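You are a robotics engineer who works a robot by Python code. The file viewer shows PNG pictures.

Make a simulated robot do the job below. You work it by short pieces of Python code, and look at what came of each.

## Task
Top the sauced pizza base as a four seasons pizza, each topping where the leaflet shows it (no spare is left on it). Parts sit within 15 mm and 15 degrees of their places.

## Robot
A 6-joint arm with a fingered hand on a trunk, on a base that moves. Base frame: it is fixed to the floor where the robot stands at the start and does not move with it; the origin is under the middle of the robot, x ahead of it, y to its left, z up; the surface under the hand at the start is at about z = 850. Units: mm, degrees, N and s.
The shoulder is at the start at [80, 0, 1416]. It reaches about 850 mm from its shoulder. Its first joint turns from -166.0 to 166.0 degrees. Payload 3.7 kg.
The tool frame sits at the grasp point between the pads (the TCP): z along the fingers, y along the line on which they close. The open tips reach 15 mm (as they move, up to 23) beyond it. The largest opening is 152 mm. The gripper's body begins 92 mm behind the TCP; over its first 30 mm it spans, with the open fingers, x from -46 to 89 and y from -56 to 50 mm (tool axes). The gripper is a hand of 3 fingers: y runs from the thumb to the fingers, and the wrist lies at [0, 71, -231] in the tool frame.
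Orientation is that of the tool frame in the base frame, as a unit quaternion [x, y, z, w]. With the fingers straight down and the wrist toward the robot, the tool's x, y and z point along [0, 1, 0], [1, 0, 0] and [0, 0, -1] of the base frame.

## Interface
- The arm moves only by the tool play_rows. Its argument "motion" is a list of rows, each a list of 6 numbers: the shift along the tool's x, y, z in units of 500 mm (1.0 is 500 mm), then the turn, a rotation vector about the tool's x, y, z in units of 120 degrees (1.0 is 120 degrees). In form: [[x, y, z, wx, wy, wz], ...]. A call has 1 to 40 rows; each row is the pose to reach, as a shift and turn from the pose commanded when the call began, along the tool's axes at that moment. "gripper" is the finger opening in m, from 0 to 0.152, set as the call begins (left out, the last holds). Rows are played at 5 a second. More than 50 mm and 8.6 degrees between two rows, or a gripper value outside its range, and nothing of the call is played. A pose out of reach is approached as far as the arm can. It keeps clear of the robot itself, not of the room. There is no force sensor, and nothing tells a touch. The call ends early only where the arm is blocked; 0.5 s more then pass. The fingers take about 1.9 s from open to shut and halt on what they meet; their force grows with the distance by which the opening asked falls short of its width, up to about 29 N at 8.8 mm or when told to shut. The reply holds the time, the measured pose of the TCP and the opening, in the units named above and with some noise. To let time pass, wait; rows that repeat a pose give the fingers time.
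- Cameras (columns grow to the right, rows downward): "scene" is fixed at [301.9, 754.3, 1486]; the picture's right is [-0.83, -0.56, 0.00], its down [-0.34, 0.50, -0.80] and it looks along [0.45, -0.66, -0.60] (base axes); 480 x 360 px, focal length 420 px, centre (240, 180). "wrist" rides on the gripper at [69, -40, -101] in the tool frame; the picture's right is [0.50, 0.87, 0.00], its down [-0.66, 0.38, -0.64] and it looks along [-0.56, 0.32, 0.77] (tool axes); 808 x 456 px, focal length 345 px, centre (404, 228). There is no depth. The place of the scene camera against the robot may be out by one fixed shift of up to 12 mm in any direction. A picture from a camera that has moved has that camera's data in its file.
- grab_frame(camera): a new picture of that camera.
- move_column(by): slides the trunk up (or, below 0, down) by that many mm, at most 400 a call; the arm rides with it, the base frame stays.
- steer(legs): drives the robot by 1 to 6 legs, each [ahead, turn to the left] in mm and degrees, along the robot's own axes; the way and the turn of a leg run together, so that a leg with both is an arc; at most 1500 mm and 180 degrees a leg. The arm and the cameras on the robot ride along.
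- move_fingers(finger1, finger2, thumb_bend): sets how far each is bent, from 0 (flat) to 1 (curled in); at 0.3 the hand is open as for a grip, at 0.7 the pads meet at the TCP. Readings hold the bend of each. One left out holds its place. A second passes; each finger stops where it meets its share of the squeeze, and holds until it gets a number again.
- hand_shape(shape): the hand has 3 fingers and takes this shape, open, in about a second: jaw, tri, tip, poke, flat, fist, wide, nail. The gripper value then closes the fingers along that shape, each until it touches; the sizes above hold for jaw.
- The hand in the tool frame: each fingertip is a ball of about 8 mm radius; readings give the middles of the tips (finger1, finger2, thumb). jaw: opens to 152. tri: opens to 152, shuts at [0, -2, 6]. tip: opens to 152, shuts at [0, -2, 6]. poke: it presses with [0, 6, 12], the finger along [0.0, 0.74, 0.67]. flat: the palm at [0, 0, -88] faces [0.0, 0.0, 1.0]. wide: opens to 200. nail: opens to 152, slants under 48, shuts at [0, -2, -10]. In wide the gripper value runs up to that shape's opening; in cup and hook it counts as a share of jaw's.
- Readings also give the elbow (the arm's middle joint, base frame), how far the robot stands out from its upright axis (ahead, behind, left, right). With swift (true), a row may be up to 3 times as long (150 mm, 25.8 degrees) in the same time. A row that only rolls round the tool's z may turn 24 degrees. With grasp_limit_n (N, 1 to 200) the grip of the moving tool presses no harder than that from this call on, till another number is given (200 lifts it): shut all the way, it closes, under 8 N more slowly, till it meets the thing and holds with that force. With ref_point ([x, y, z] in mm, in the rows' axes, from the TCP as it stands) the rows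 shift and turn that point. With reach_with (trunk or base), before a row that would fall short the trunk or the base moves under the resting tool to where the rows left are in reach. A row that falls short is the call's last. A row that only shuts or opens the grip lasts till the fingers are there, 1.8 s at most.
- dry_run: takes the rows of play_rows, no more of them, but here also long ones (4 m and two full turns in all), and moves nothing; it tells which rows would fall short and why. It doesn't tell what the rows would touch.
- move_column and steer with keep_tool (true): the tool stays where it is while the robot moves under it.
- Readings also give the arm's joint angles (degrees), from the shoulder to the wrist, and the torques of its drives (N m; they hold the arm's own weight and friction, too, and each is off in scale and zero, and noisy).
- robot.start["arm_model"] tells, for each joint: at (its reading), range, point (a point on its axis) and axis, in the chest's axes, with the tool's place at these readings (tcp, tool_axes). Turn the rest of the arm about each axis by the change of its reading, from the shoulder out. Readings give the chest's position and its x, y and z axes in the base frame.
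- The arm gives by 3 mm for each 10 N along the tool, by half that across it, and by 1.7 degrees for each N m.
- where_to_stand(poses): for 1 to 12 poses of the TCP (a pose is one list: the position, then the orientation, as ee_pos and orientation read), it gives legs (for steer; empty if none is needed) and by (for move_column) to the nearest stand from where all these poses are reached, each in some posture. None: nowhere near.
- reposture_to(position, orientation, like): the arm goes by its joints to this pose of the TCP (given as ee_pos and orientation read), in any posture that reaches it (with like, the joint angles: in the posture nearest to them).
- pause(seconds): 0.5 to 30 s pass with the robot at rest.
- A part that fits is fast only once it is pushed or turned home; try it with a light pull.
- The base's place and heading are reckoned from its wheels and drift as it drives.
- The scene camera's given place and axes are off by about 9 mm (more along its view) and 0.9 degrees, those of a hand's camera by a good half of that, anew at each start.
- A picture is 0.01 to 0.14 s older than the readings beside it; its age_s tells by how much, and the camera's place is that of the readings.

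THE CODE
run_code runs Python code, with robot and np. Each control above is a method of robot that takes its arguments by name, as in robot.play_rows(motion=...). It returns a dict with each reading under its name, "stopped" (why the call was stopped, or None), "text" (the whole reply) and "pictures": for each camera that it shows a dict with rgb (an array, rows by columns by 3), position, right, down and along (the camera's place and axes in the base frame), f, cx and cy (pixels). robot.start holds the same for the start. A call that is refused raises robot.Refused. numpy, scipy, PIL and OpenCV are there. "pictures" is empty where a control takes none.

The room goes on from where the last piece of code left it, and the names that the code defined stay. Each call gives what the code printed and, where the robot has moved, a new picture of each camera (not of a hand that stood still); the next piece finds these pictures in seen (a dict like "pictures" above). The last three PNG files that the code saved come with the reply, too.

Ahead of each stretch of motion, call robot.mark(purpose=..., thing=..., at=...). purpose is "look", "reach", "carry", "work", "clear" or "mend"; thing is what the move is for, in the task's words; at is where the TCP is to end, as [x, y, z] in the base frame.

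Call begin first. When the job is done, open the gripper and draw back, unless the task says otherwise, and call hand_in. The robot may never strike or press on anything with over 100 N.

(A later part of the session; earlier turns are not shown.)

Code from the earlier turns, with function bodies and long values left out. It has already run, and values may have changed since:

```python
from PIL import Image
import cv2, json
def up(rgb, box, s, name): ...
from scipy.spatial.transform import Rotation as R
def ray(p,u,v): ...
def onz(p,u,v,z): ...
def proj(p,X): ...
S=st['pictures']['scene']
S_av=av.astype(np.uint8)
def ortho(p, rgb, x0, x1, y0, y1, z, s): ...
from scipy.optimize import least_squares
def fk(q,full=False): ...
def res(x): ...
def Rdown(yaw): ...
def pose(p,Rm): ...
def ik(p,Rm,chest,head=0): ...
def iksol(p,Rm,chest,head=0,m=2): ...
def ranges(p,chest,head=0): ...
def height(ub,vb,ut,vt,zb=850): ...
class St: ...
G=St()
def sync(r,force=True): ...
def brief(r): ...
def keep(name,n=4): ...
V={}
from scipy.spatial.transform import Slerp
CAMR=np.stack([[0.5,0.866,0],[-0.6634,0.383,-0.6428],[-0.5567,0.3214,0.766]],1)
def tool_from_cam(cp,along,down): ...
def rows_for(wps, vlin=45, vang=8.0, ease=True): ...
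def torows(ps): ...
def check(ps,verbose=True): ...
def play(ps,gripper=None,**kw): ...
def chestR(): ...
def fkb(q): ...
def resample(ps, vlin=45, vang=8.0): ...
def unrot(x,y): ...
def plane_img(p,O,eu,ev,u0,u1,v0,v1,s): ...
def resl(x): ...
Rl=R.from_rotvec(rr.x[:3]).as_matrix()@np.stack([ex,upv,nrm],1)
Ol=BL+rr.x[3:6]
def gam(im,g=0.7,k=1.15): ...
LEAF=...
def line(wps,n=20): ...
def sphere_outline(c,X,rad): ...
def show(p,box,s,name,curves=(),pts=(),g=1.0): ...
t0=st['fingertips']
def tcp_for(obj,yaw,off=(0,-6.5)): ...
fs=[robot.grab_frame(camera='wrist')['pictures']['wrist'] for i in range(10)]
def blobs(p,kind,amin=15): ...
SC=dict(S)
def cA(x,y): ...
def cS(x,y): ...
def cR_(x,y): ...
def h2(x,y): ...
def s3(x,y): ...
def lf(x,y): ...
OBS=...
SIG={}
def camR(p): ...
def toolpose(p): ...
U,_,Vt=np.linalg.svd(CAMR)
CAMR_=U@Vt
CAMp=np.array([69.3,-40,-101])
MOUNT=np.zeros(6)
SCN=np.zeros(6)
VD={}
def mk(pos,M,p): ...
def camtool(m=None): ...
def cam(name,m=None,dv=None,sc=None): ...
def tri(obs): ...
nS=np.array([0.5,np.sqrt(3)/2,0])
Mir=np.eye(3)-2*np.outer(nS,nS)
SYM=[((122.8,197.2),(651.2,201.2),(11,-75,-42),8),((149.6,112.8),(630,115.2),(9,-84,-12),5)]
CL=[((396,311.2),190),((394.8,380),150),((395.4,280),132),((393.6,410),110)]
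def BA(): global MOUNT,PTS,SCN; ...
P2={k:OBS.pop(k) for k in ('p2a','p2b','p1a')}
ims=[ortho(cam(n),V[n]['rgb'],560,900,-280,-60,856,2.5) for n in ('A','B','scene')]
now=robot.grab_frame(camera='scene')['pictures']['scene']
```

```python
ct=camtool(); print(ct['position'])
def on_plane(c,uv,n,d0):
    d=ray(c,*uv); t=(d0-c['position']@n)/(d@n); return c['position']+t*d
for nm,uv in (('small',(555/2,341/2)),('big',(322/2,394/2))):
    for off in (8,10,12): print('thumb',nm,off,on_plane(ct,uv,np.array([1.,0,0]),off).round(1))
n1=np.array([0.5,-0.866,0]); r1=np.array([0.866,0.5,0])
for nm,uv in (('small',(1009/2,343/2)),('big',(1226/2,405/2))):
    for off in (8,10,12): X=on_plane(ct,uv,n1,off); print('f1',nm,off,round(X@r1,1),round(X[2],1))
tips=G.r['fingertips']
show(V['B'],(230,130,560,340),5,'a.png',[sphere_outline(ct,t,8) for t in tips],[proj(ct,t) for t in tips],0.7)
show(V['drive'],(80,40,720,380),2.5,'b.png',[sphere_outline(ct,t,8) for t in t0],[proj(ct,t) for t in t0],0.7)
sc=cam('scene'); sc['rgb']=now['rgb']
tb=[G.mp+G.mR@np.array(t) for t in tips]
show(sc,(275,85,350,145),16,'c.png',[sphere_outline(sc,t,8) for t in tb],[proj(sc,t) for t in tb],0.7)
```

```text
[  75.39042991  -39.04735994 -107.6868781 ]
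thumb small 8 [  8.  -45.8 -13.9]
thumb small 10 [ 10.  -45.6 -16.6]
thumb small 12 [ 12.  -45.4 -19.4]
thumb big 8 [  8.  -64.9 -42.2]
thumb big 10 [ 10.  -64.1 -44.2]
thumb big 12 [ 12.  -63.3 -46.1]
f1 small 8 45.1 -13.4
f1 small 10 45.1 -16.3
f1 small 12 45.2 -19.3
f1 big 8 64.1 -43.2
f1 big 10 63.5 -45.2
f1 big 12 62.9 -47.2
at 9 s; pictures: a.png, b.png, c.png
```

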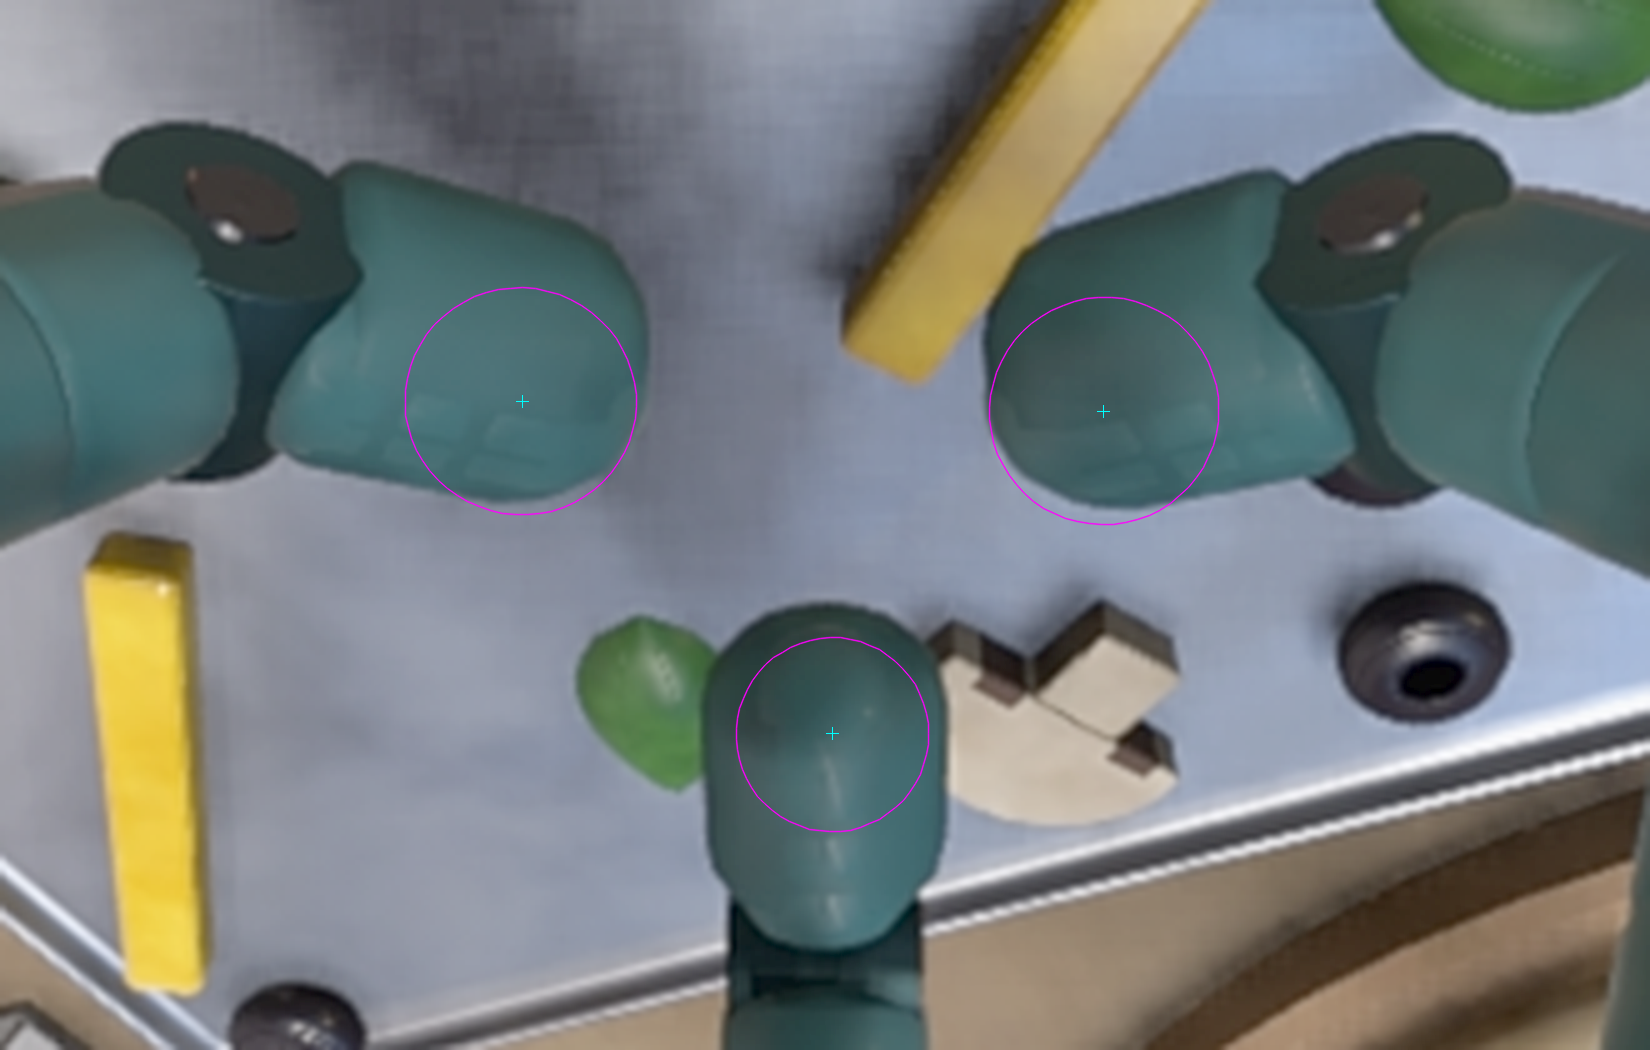

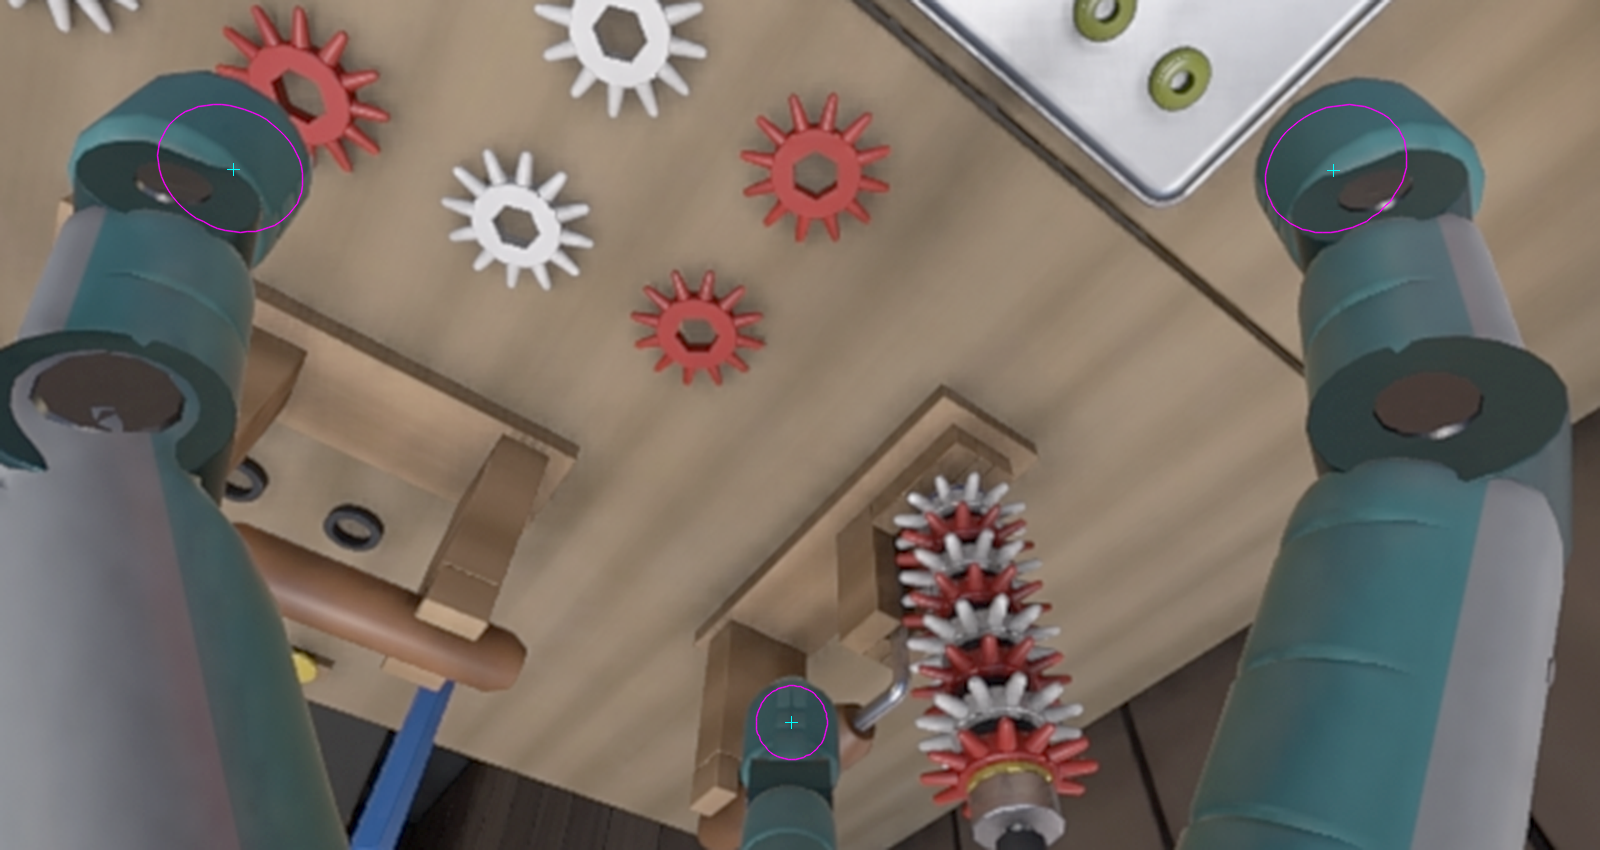

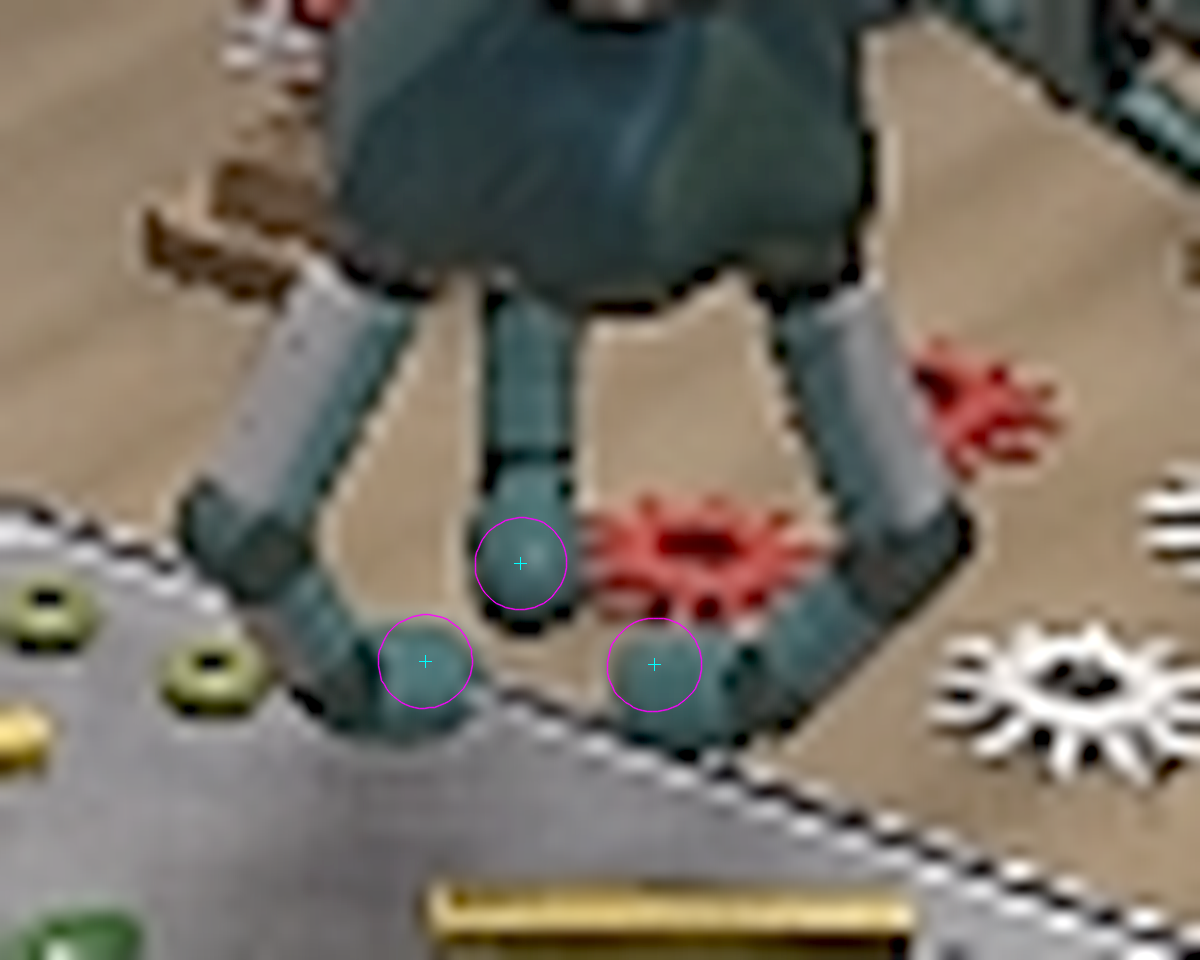

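```python
for xy in ((102,180),(180,122),(260,132),(350,162),(470,192),(590,225),(640,295),(648,360)):
    uv=(230+xy[0]/5,130+xy[1]/5)
    print(xy,[on_plane(ct,uv,np.array([1.,0,0]),off)[1:].round(1).tolist() for off in (5,7,9)])
# pizza: sauce outline in three views
def sauce_pts(n,rgb=None):
    im=V[n]['rgb'] if rgb is None else rgb
    hsv=cv2.cvtColor(im,cv2.COLOR_RGB2HSV).astype(int); h,s,v=hsv[...,0],hsv[...,1],hsv[...,2]
    red=(((h<8)|(h>172))&(s>125)&(v>50)).astype(np.uint8); crust=((h>10)&(h<28)&(s<110)&(s>25)&(v>0.55*np.percentile(v,97))).astype(np.uint8)
    cs,_=cv2.findContours(red,cv2.RETR_EXTERNAL,cv2.CHAIN_APPROX_NONE); near=cv2.dilate(crust,np.ones((5,5),np.uint8))
    P=[q for c in cs if cv2.contourArea(c)>1000 for q in c[:,0,:] if near[q[1],q[0]]]
    return np.array(P)+.5
def circfit(P):
    s=least_squares(lambda x: np.hypot(P[:,0]-x[0],P[:,1]-x[1])-x[2],[*P[:,:2].mean(0),120],loss='soft_l1',f_scale=1.5); return s.x.round(1),np.std(s.fun).round(1)
SP={n:sauce_pts(n) for n in ('scene','A','B')}
for z in (866,870,874,878):
    print(z,[ (n,*circfit(np.array([onz(cam(n),u,v,z) for u,v in SP[n]]))) for n in SP])
ims=[ortho(cam(n),V[n]['rgb'],490,850,-80,280,872,1.5) for n in ('A','B','scene')]
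Image.fromarray(np.hstack(ims)).save('a.png')
```

```text
(102, 180) [[-53.6, -13.4], [-53.2, -16.1], [-52.8, -18.8]]
(180, 122) [[-51.7, -4.0], [-51.3, -7.0], [-50.9, -9.9]]
(260, 132) [[-47.0, -1.0], [-46.8, -4.1], [-46.6, -7.1]]
(350, 162) [[-41.0, 0.3], [-40.9, -2.7], [-40.8, -5.8]]
(470, 192) [[-32.6, 3.5], [-32.8, 0.3], [-32.9, -2.8]]
(590, 225) [[-23.4, 6.5], [-23.8, 3.3], [-24.3, 0.0]]
(640, 295) [[-18.5, 0.6], [-19.1, -2.5], [-19.7, -5.5]]
(648, 360) [[-17.0, -6.7], [-17.6, -9.5], [-18.3, -12.4]]
866 [('scene', array([675.2,  93. , 121.5]), np.float64(1.5)), ('A', array([822.3,  65.1, 159.6]), np.float64(74.1)), ('B', array([670.9, 118.3, 125.9]), np.float64(2.1))]
870 [('scene', array([672.8,  97.3, 120.7]), np.float64(1.5)), ('A', array([819.6,  59.1, 156.7]), np.float64(72.8)), ('B', array([671. , 107.3, 122.2]), np.float64(2.0))]
874 [('scene', array([670.4, 101.6, 119.9]), np.float64(1.5)), ('A', array([816.8,  53.1, 153.9]), np.float64(71.5)), ('B', array([671. ,  96.4, 118.6]), np.float64(1.9))]
878 [('scene', array([668. , 105.9, 119.1]), np.float64(1.5)), ('A', array([814.1,  47.1, 151. ]), np.float64(70.2)), ('B', array([671. ,  85.4, 115. ]), np.float64(1.9))]
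at 9 s; pictures: a.png
```

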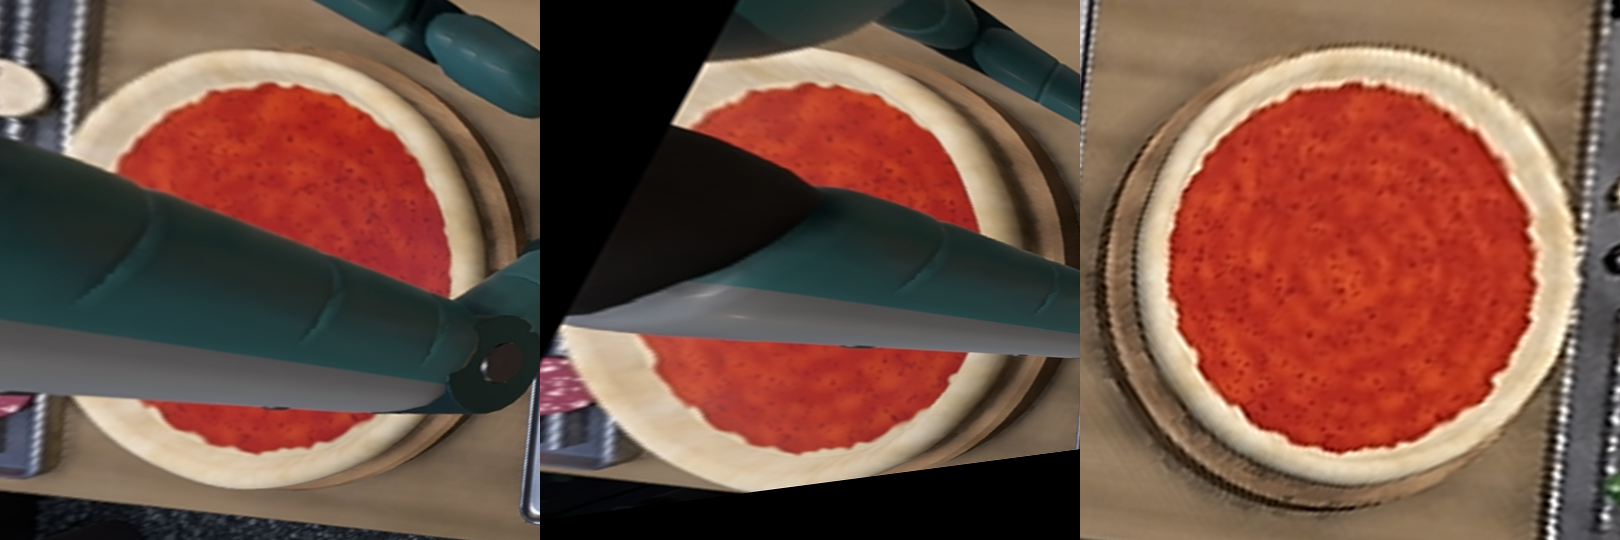

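```python
def smooth(pts,Rs=None,rad=25,n=12):
    # polyline with rounded corners, dense; orientation by given keys
    out=line(list(zip(pts,Rs)),n=30)
    P=np.array([a for a,_ in out])
    s=np.r_[0,np.cumsum(np.linalg.norm(np.diff(P,axis=0),axis=1)+1e-6)]
    Q=[]
    for x in s:
        w=min(rad,x,s[-1]-x); xs=np.linspace(x-w,x+w,9)
        Q.append([np.interp(xs,s,P[:,k]).mean() for k in range(3)])
    return [(np.array(q),A) for q,(_,A) in zip(Q,out)]
yaw=120.8
obj=np.array([686.3,-193.7])+15*np.array([np.cos(np.radians(30.8)),np.sin(np.radians(30.8))])
t=tcp_for([*obj,863],yaw,(0,-6))
robot.mark(purpose='reach',thing='pepper strip',at=[*t[:2].round(0).tolist(),853])
ps=resample(smooth([t+[0,0,15],t],[Rdown(yaw)]*2,10),vlin=13); print(len(ps),check(ps))
r=play(ps); print(r['joint torques'])
p=keep('C',4); c=cam('C')
Image.fromarray(ortho(c,p['rgb'],620,780,-260,-100,860,5)).save('a.png')
```

```text
4 0
t 10.2 stopped None pos [696.6, -181.4, 863.8] yaw 120.5 z [-0.001  0.004 -1.   ] gap 29.0 bend [0.68, 0.68, 0.54] 
   tips [[19.8, 11.8, -10.4], [-19.4, 11.9, -10.1], [-0.5, -23.9, -9.9]] q [17.0, 18.5, 0.0, 76.9, -28.0, -66.5, -133.0] chest [193.8, -1.6, 1416.1]
   err [ 0.5 -0.5  0.8] 0.4 deg
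[-1.43, 8.64, -0.41, 5.04, -0.45, 0.66, 0.25]
at 10 s; pictures: scene, wrist, a.png
```

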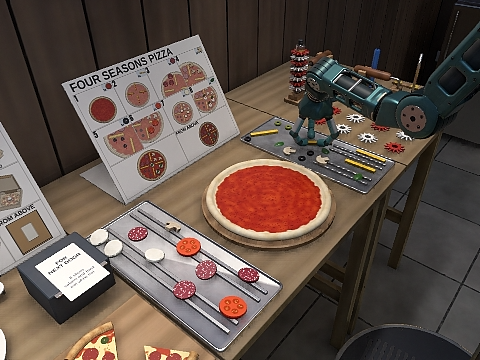

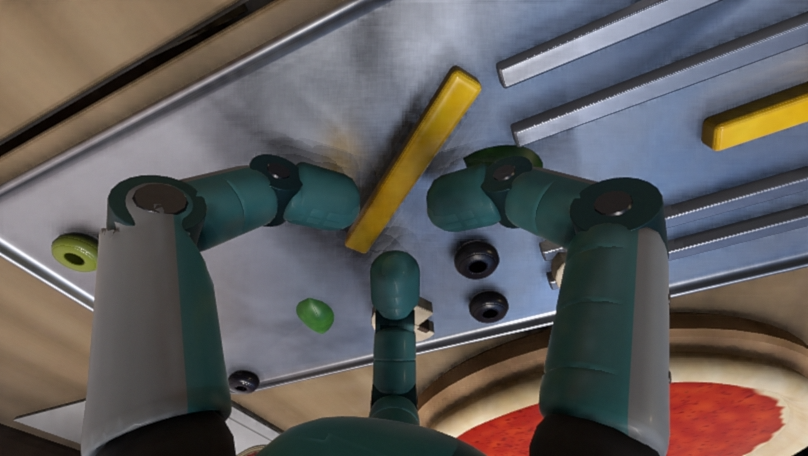

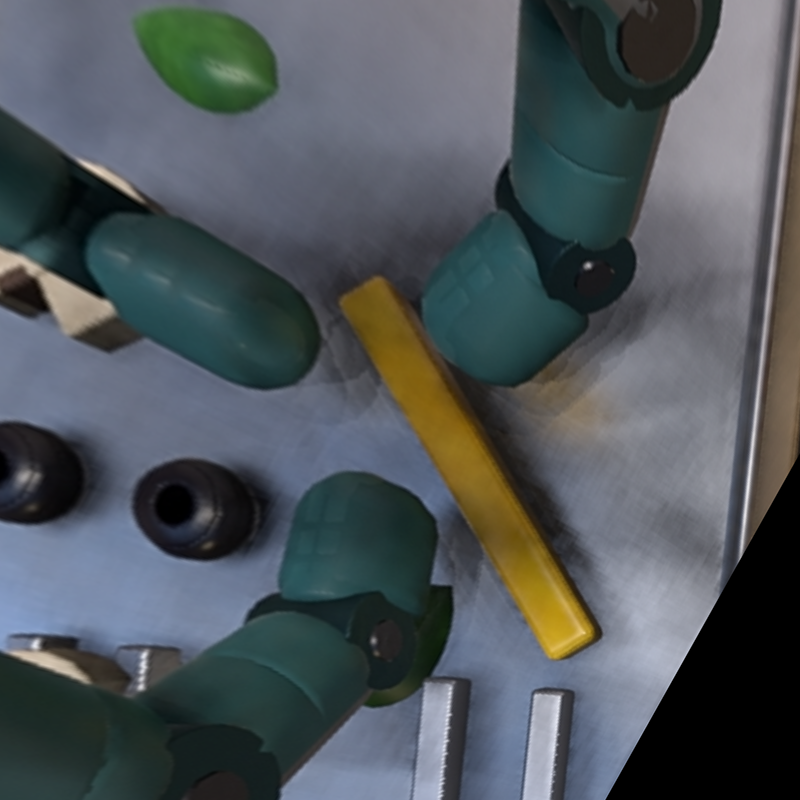

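```python
t2=t.copy(); t2[2]=853
r=play([(t*0.4+t2*0.6,G.R.copy()),(t2,G.R.copy())]); print(r['joint torques'])
p=keep('D',4); c=cam('D'); print(p['tp'][0])
Image.fromarray(ortho(c,p['rgb'],620,780,-260,-100,860,5)).save('a.png')
```

```text
t 11.0 stopped None pos [696.1, -179.9, 852.9] yaw 120.6 z [ 0.001  0.002 -1.   ] gap 29.0 bend [0.68, 0.68, 0.54] 
   tips [[19.8, 11.8, -10.4], [-19.4, 11.9, -10.1], [-0.5, -23.9, -9.9]] q [17.0, 18.5, 0.0, 74.9, -28.5, -64.5, -131.8] chest [193.7, -1.6, 1416.1]
   err [-0.   1.  -0.1] 0.3 deg
[-0.72, 8.52, -0.38, 4.96, -0.35, 0.66, 0.22]
[ 695.95488584 -179.84576953  853.00891139]
at 11 s; pictures: scene, wrist, a.png
```

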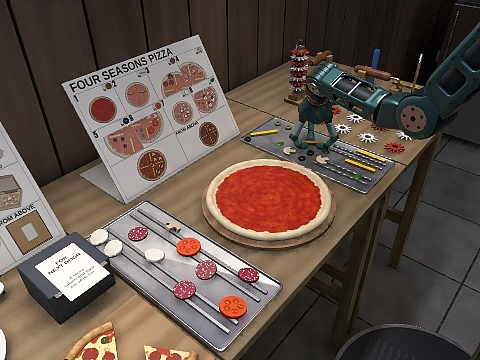

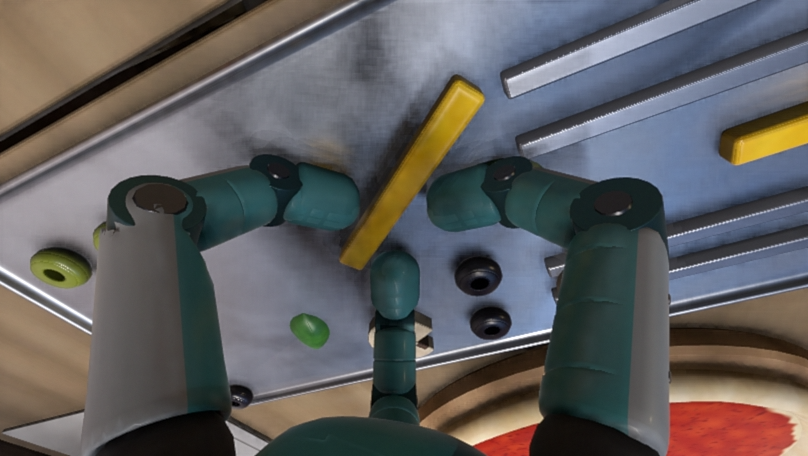

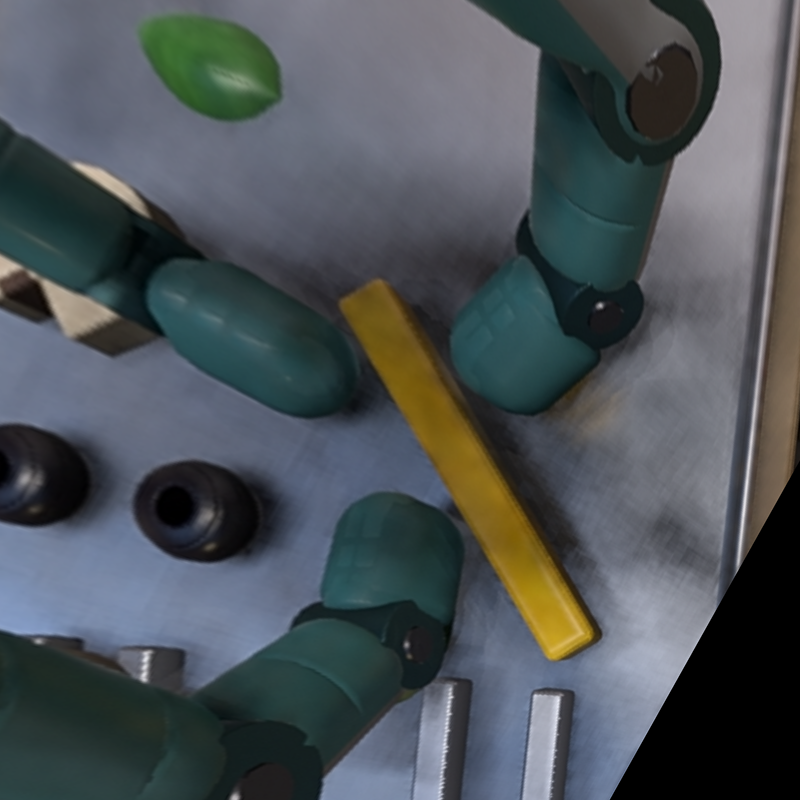

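```python
t2[2]=849.5
r=play([(t2.copy(),G.R.copy())]); print(r['joint torques'])
p=keep('E',2); c=cam('E'); print(p['tp'][0])
```

```text
t 11.6 stopped None pos [697.2, -180.5, 852.2] yaw 120.6 z [ 0.004  0.001 -1.   ] gap 29.3 bend [0.68, 0.68, 0.54] 
   tips [[20.4, 11.3, -10.2], [-19.4, 11.9, -10.1], [0.4, -23.4, -10.5]] q [17.0, 18.7, 0.0, 74.2, -28.6, -64.1, -131.6] chest [193.7, -0.0, 1416.8]
   err [1.1 0.4 2.7] 0.3 deg
[-0.13, 7.0, -0.67, 3.59, -0.31, 0.64, 0.34]
[ 697.10184721 -180.50522385  852.02518519]
at 12 s; pictures: scene, wrist
```

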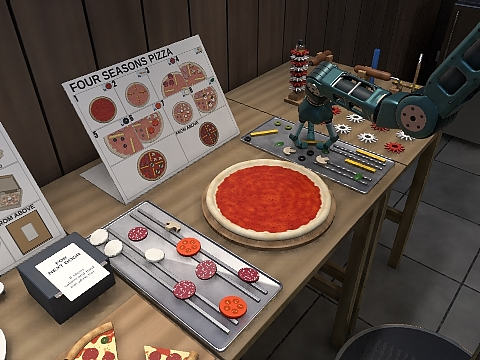

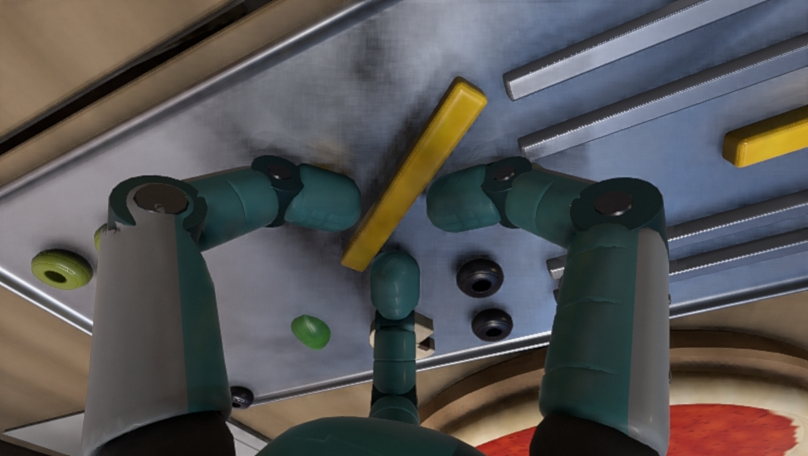

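```python
t2[2]=851.5
r=play([(t2.copy(),G.R.copy())],gripper=0,grasp_limit_n=5); print(r['joint torques'])
keep('F',2)
robot.mark(purpose='carry',thing='pepper strip',at=[680,175,875])
r=play([(t2+[0,0,dz],G.R.copy()) for dz in (8,16,28,45)]); print(r['joint torques'])
p=keep('G',4)
```

```text
t 12.3 stopped None pos [697.4, -180.6, 852.2] yaw 120.6 z [ 0.003  0.003 -1.   ] gap 19.6 bend [0.71, 0.71, 0.58] 
   tips [[14.9, 9.6, -10.5], [-15.3, 9.2, -9.8], [0.1, -16.6, -10.0]] q [17.0, 18.6, 0.0, 74.4, -28.6, -64.2, -131.7] chest [192.6, -1.8, 1416.0]
   err [1.3 0.3 0.7] 0.3 deg
[-0.22, 7.27, -0.16, 3.39, -0.23, 0.35, 0.12]
t 13.6 stopped None pos [698.3, -181.5, 896.3] yaw 120.5 z [ 0.001  0.002 -1.   ] gap 15.9 bend [0.73, 0.73, 0.57] 
   tips [[12.7, 6.7, -11.0], [-11.9, 6.6, -10.5], [0.1, -16.6, -10.0]] q [17.1, 18.7, 0.0, 83.9, -26.7, -72.7, -136.6] chest [192.9, -1.9, 1416.0]
   err [ 2.2 -0.6 -0.2] 0.3 deg
[-0.22, 9.22, -0.06, 4.86, -0.35, 0.64, 0.12]
at 14 s; pictures: scene, wrist
```

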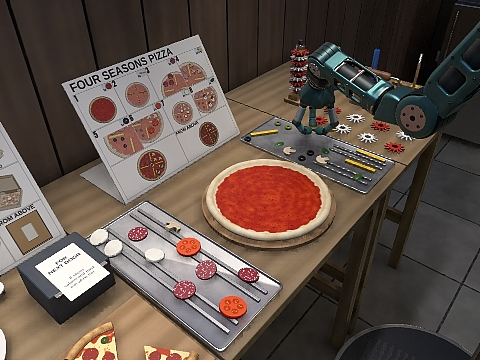

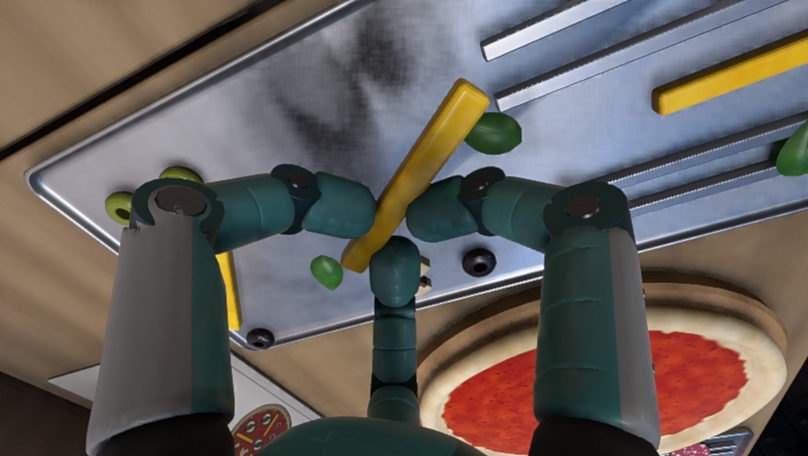

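```python
def intool(uv,z): 
    return on_plane(camtool(),uv,np.array([0,0,1.]),z)
show(V['G'],(300,50,540,300),4,'a.png',g=0.8)
a=intool((351,264.5),-8); b=intool((475,92),-8); print(a,b,np.linalg.norm(a-b))
held=(a+b)/2; hang=np.degrees(np.arctan2(b[1]-a[1],b[0]-a[0])); print(held,hang)
PC=np.array([671.,100.]); TH=-5.8; SCL=0.379
def target(k):
    u=(LEAF[k][0]-498)*SCL; v=(575-LEAF[k][1])*SCL; a=np.radians(TH)
    return PC+v*np.array([np.cos(a),np.sin(a)])+u*np.array([np.sin(a),-np.cos(a)])
def azi(yaw,toolang): return yaw+90-toolang   # base azimuth of a tool-frame direction
yaw=TH+180+hang
t=tcp_for([*target('pR'),905],yaw,held[:2]); print(t,yaw)
print(iksol(t,Rdown(yaw),G.chest,G.head,0),iksol(t-[0,0,35],Rdown(yaw),G.chest,G.head,0))
mid=(G.p+t)/2; mid[2]=925
ps=resample(smooth([mid,t],[Rdown((120.8+yaw)/2),Rdown(yaw)],60),vlin=40); print(len(ps),check(ps))
print(robot.dry_run(motion=torows(ps))['text'])
```

```text
[-24.44429163  -6.78077217  -8.        ] [56.87854733 -5.50849183 -8.        ] 81.33279064777493
[16.21712785 -6.144632   -8.        ] 0.8963084473907533
[659.21091133  43.49512044 905.        ] 175.09630844739075
[  -9.34836285    4.60021917    0.          105.48321779   -9.59213601
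  -71.25776609 -165.9119345 ] [  -9.34836285    3.71432813    0.           98.88235604  -10.12807025
  -63.88134278 -164.52511614]
7 0
every row is in reach
fingertips at the last pose, as now bent (base frame): [[651.0, 32.0, 916.0], [653.0, 56.0, 916.0], [676.0, 42.0, 915.0]]
at 14 s; pictures: scene, wrist, a.png
```

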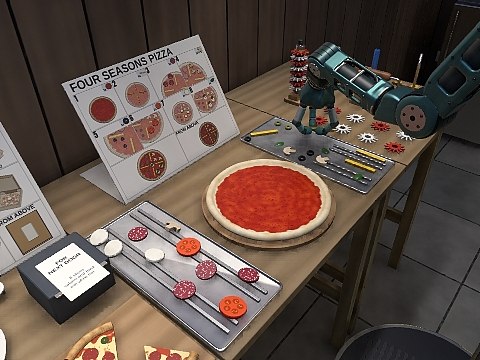

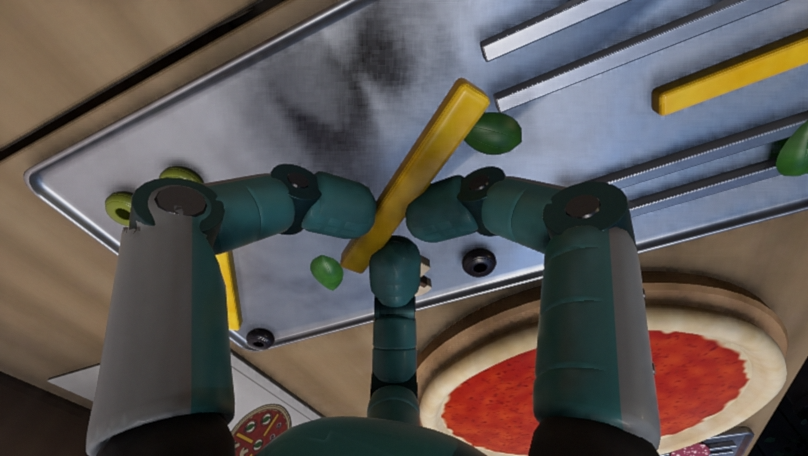

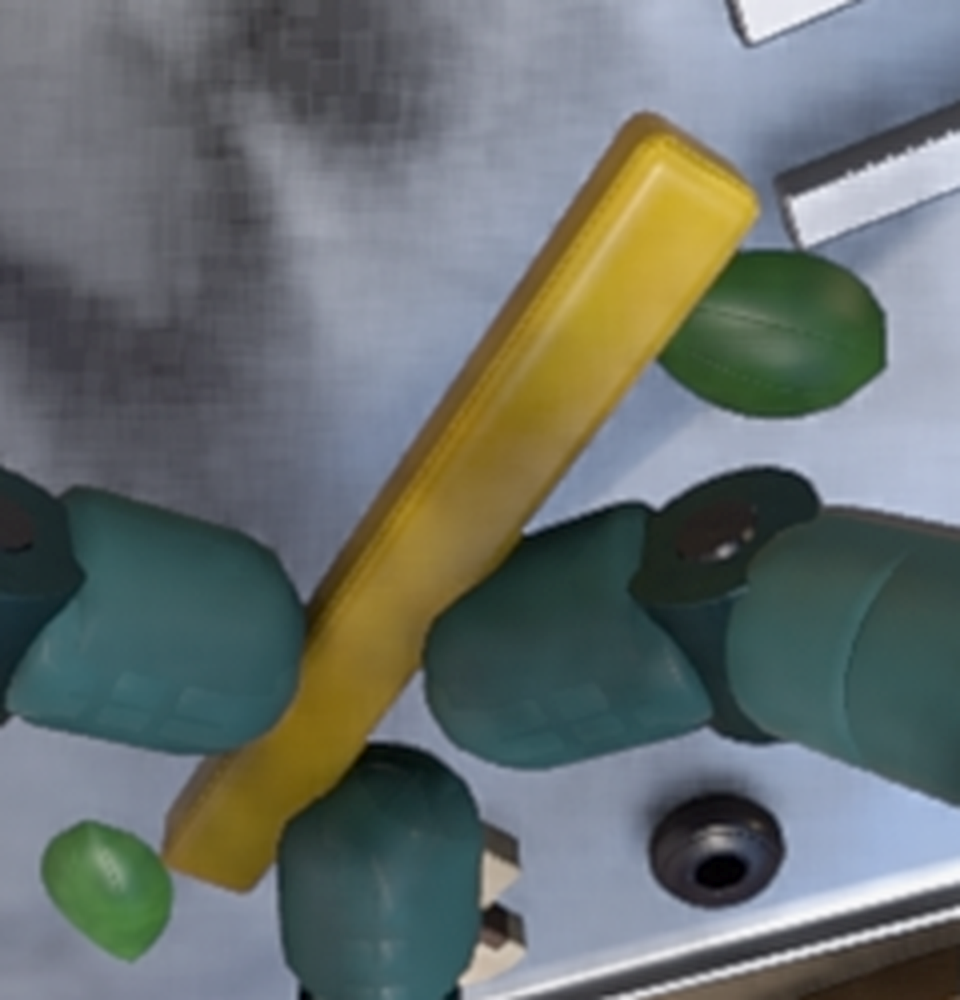

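```python
robot.mark(purpose='carry',thing='pepper strip',at=[*t[:2].round(0).tolist(),871])
r=play(ps); print(r['joint torques'])
p=keep('H',6); c=cam('H')
Image.fromarray(ortho(c,p['rgb'],490,850,-80,280,872,3)).save('a.png')
```

```text
t 15.5 stopped None pos [658.0, 45.3, 903.9] yaw 175.1 z [-0.004 -0.001 -1.   ] gap 15.5 bend [0.73, 0.73, 0.57] 
   tips [[12.7, 6.7, -11.0], [-11.9, 6.6, -10.5], [0.1, -16.6, -10.0]] q [-9.5, 4.3, 0.0, 105.7, -9.6, -71.3, -165.8] chest [192.9, -1.4, 1416.0]
   err [-1.2  1.8 -1.1] 0.3 deg
[-0.36, 4.61, -0.58, 5.24, -0.04, 0.96, 0.29]
at 15 s; pictures: scene, wrist, a.png
```

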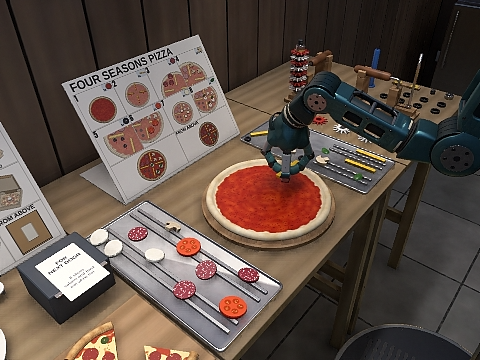

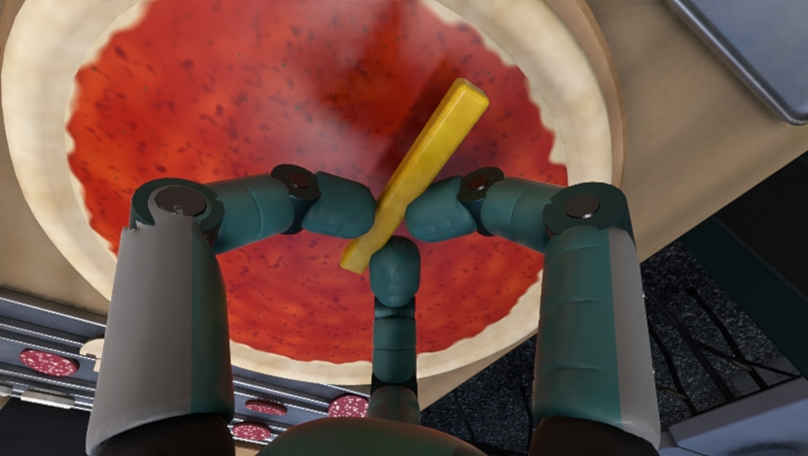

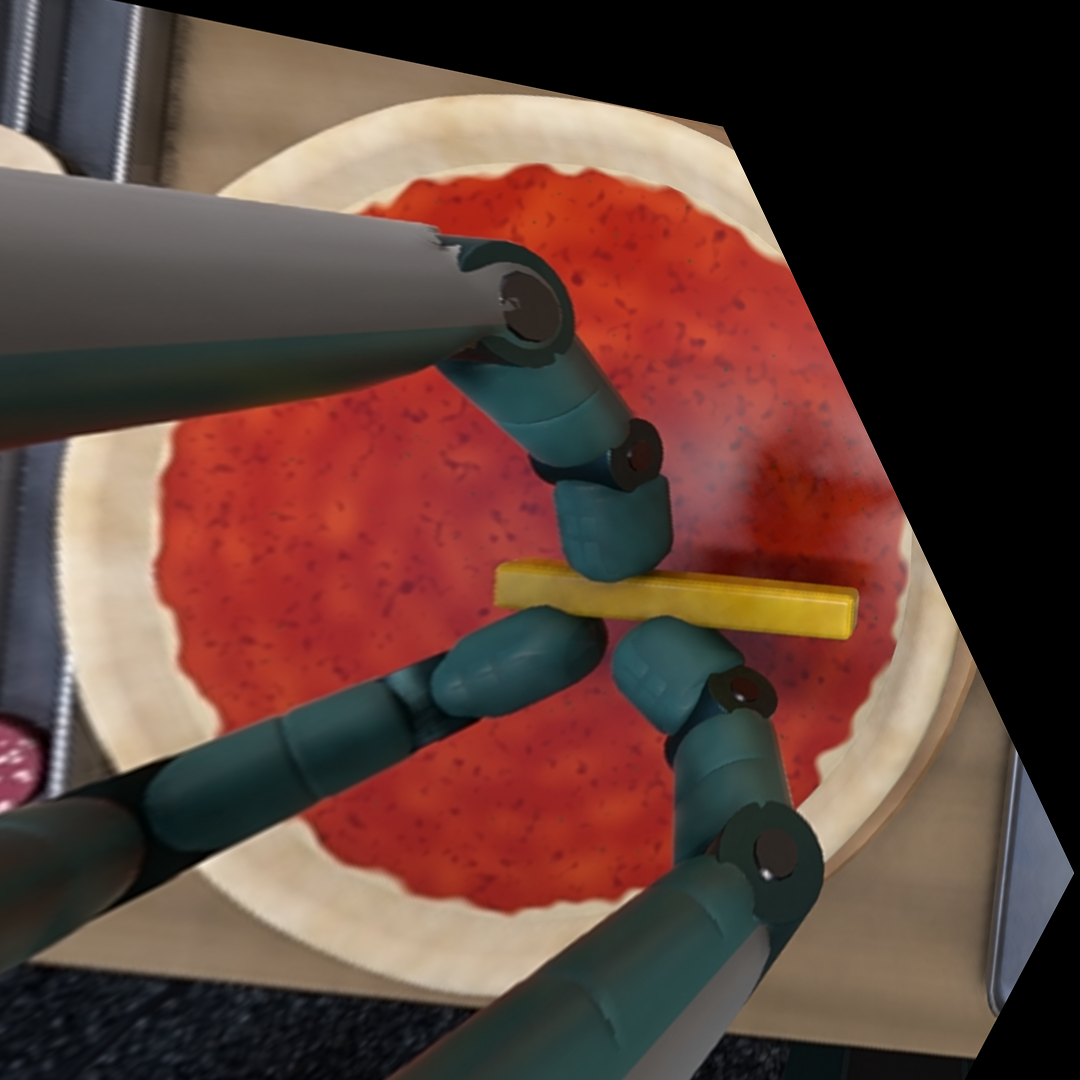

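```python
def redmask(im):
    hsv=cv2.cvtColor(im,cv2.COLOR_RGB2HSV).astype(int); h,s,v=hsv[...,0],hsv[...,1],hsv[...,2]
    return cv2.erode((((h<10)|(h>170))&(s>140)&(v>60)).astype(np.uint8),np.ones((15,15),np.uint8))>0
def hp(im):
    g=np.log(im[...,0].astype(np.float32)+5); return cv2.GaussianBlur(g,(0,0),1.2)-cv2.GaussianBlur(g,(0,0),6)
def match(n1,n2,z,box=(540,800,-30,230)):
    a=ortho(cam(n1),V[n1]['rgb'],*box,z,2); b=ortho(cam(n2),V[n2]['rgb'],*box,z,2)
    m=redmask(a)&redmask(b); A=hp(a); B=hp(b); best=(-1,0,0)
    for dx in range(-8,9):
        for dy in range(-8,9):
            Bs=np.roll(B,(dx,dy),(0,1)); cc=np.corrcoef(A[m],Bs[m])[0,1]
            if cc>best[0]: best=(round(cc,2),dx/2,dy/2)
    return best,int(m.sum())
for z in (866,868,870,872,874): print(z,[match(n,'H',z) for n in ('A','B','G','scene')])
P=sauce_pts('H')
for z in (868,870,872,874): print(z,circfit(np.array([onz(cam('H'),u,v,z) for u,v in P])))
```

```text
866 [((np.float64(0.2), -0.5, -3.5), 32699), ((np.float64(0.06), -1.5, -4.0), 39484), ((np.float64(0.07), -2.0, -4.0), 39819), ((np.float64(0.02), 2.0, 2.5), 78520)]
868 [((np.float64(0.34), -1.0, -2.0), 32068), ((np.float64(0.27), -1.5, -4.0), 39292), ((np.float64(0.33), -2.5, -4.0), 39438), ((np.float64(0.04), 2.0, -3.5), 79746)]
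870 [((np.float64(0.51), -0.5, -0.5), 31319), ((np.float64(0.45), -1.5, -2.0), 38749), ((np.float64(0.51), -1.5, -1.5), 38694), ((np.float64(0.04), 3.0, -4.0), 80878)]
872 [((np.float64(0.64), -0.5, 0.5), 30451), ((np.float64(0.62), -0.5, 0.5), 37714), ((np.float64(0.6), -1.0, 1.0), 37451), ((np.float64(0.36), -1.5, 3.5), 82078)]
874 [((np.float64(0.59), -0.5, 1.5), 29036), ((np.float64(0.41), -0.5, 3.5), 35874), ((np.float64(0.39), -0.5, 4.0), 35491), ((np.float64(0.6), 0.0, 0.0), 82378)]
868 (array([670.2, 106.3, 126.8]), np.float64(1.6))
870 (array([670.5, 104.4, 125. ]), np.float64(1.6))
872 (array([670.8, 102.5, 123.2]), np.float64(1.6))
874 (array([671.1, 100.5, 121.5]), np.float64(1.5))
at 15 s; pictures: none, as the robot has not moved
```

```python
PC=np.array([670.8,102.]); ZS=872.
t=tcp_for([*target('pR'),ZS+0.8],yaw,held[:2]); print(t)
Rm=Rdown(yaw)
r=play([(t+[0,0,dz],Rm) for dz in (18,7,2,0)]); print(r['joint torques'])
p=keep('I',2)
a=onz(cam('I'),351,264.5,ZS+7.5); b=onz(cam('I'),475,92,ZS+7.5); print((a+b)/2,target('pR'))
```

```text
[659.01091133  45.49512044 872.8       ]
t 16.8 stopped None pos [659.1, 45.9, 872.2] yaw 174.9 z [-0.004  0.002 -1.   ] gap 15.5 bend [0.73, 0.73, 0.57] 
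   tips [[12.7, 6.7, -11.0], [-11.9, 6.6, -10.5], [0.1, -16.6, -10.0]] q [-9.4, 3.7, 0.0, 99.4, -10.1, -64.5, -164.3] chest [193.0, -1.8, 1416.0]
   err [ 0.1  0.4 -0.6] 0.3 deg
[-1.14, 5.02, -0.74, 5.09, -0.15, 0.76, 0.28]
[664.02382402  29.81577798 879.5       ] [663.74679448  28.81210067]
at 17 s; pictures: scene, wrist
```

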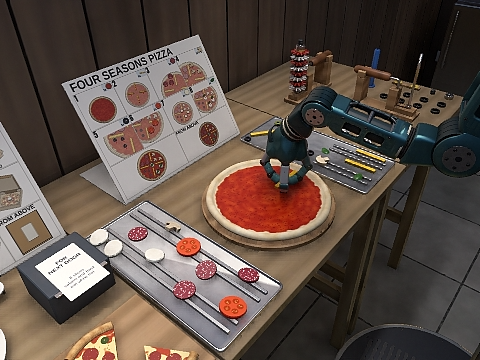

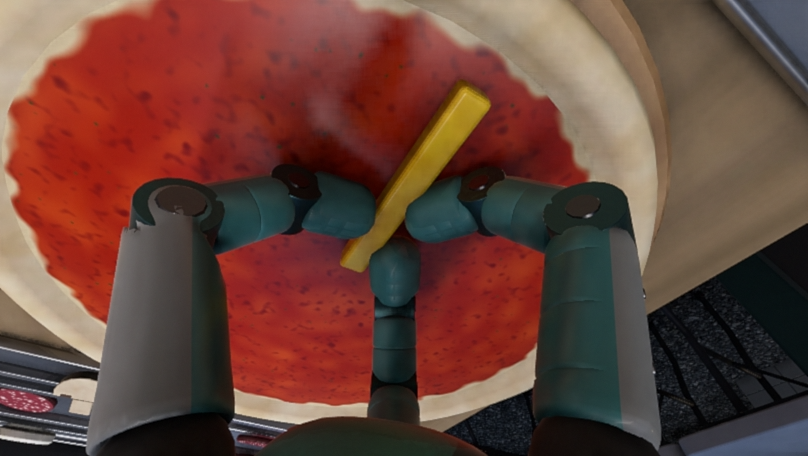

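```python
def lerpyaw(y0,y1,fr): return [Rdown(y0+(y1-y0)*f) for f in fr]
def curyaw(): return np.degrees(np.arctan2(G.R[1,1],G.R[0,1]))%360
def arc(t,y1,zc,up=14,down=0,vlin=42,vang=8.3):
    # rise straight by `up`, travel at about zc while turning, end at t
    p0=G.p.copy(); y0=curyaw(); t=np.array(t,float); out=[(p0,G.R.copy())]
    a=p0+[0,0,up]; b=t+[0,0,down]
    for s in np.linspace(0,1,6)[1:]: out.append((p0+(a-p0)*s,G.R.copy()))
    Rs=Slerp([0,1],R.from_matrix([G.R,Rdown(y1)]))
    c1=np.r_[a[:2]+(b-a)[:2]*0.08,max(zc+(zc-a[2])*0.3,a[2])]; c2=np.r_[b[:2]-(b-a)[:2]*0.12,max(zc+(zc-b[2])*0.3,b[2])]
    for s in np.linspace(0,1,41)[1:]:
        q=(1-s)**3*a+3*(1-s)**2*s*c1+3*(1-s)*s*s*c2+s**3*b
        out.append((q,Rs(s).as_matrix()))
    if down:
        for s in np.linspace(0,1,6)[1:]: out.append((b+(t-b)*s,Rdown(y1)))
    return resample(out,vlin,vang)
def release(gap):
    return play([(G.p.copy(),G.R.copy())],gripper=gap)
robot.mark(purpose='clear',thing='pepper strip',at=(G.p+[0,0,15]).round(0).tolist())
r=release(30); keep('J',2)
t=tcp_for([543,-150.6,905],84.2,(0,-6))
ps=[(G.p+[0,0,10],G.R.copy())]
p0=G.p.copy(); G.p=ps[0][0].copy(); ps+=arc(t,84.2,920,up=8); G.p=p0
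print(len(ps),check(ps)); d=robot.dry_run(motion=torows(ps)); print(d['text'])
if 'every row' in d['text']:
    robot.mark(purpose='reach',thing='pepper strip',at=[*t[:2].round(0).tolist(),853])
    r=play(ps); p=keep('K',6)
    Image.fromarray(ortho(cam('K'),p['rgb'],470,680,-260,-60,860,5)).save('a.png')
```

```text
t 17.9 stopped None pos [659.0, 45.9, 872.3] yaw 174.9 z [-0.003  0.003 -1.   ] gap 28.4 bend [0.69, 0.69, 0.53] 
   tips [[18.9, 11.0, -9.1], [-18.2, 10.7, -9.5], [-0.5, -23.7, -9.8]] q [-9.4, 3.7, 0.0, 99.4, -10.1, -64.5, -164.3] chest [193.0, -1.9, 1416.0]
   err [-0.   0.4 -0.5] 0.3 deg
13 0
every row is in reach
fingertips at the last pose, as now bent (base frame): [[526.0, -132.0, 915.0], [564.0, -136.0, 915.0], [541.0, -168.0, 915.0]]
t 20.9 stopped None pos [543.0, -143.1, 905.5] yaw 84.3 z [ 0.002  0.002 -1.   ] gap 29.2 bend [0.68, 0.68, 0.54] 
   tips [[20.4, 11.0, -9.8], [-18.2, 10.7, -9.5], [-0.1, -23.2, -10.5]] q [14.7, -1.0, 0.0, 112.1, -40.0, -100.5, -110.3] chest [193.0, -2.0, 1416.0]
   err [-0.6  1.5  0.5] 0.2 deg
at 21 s; pictures: scene, wrist, a.png
```

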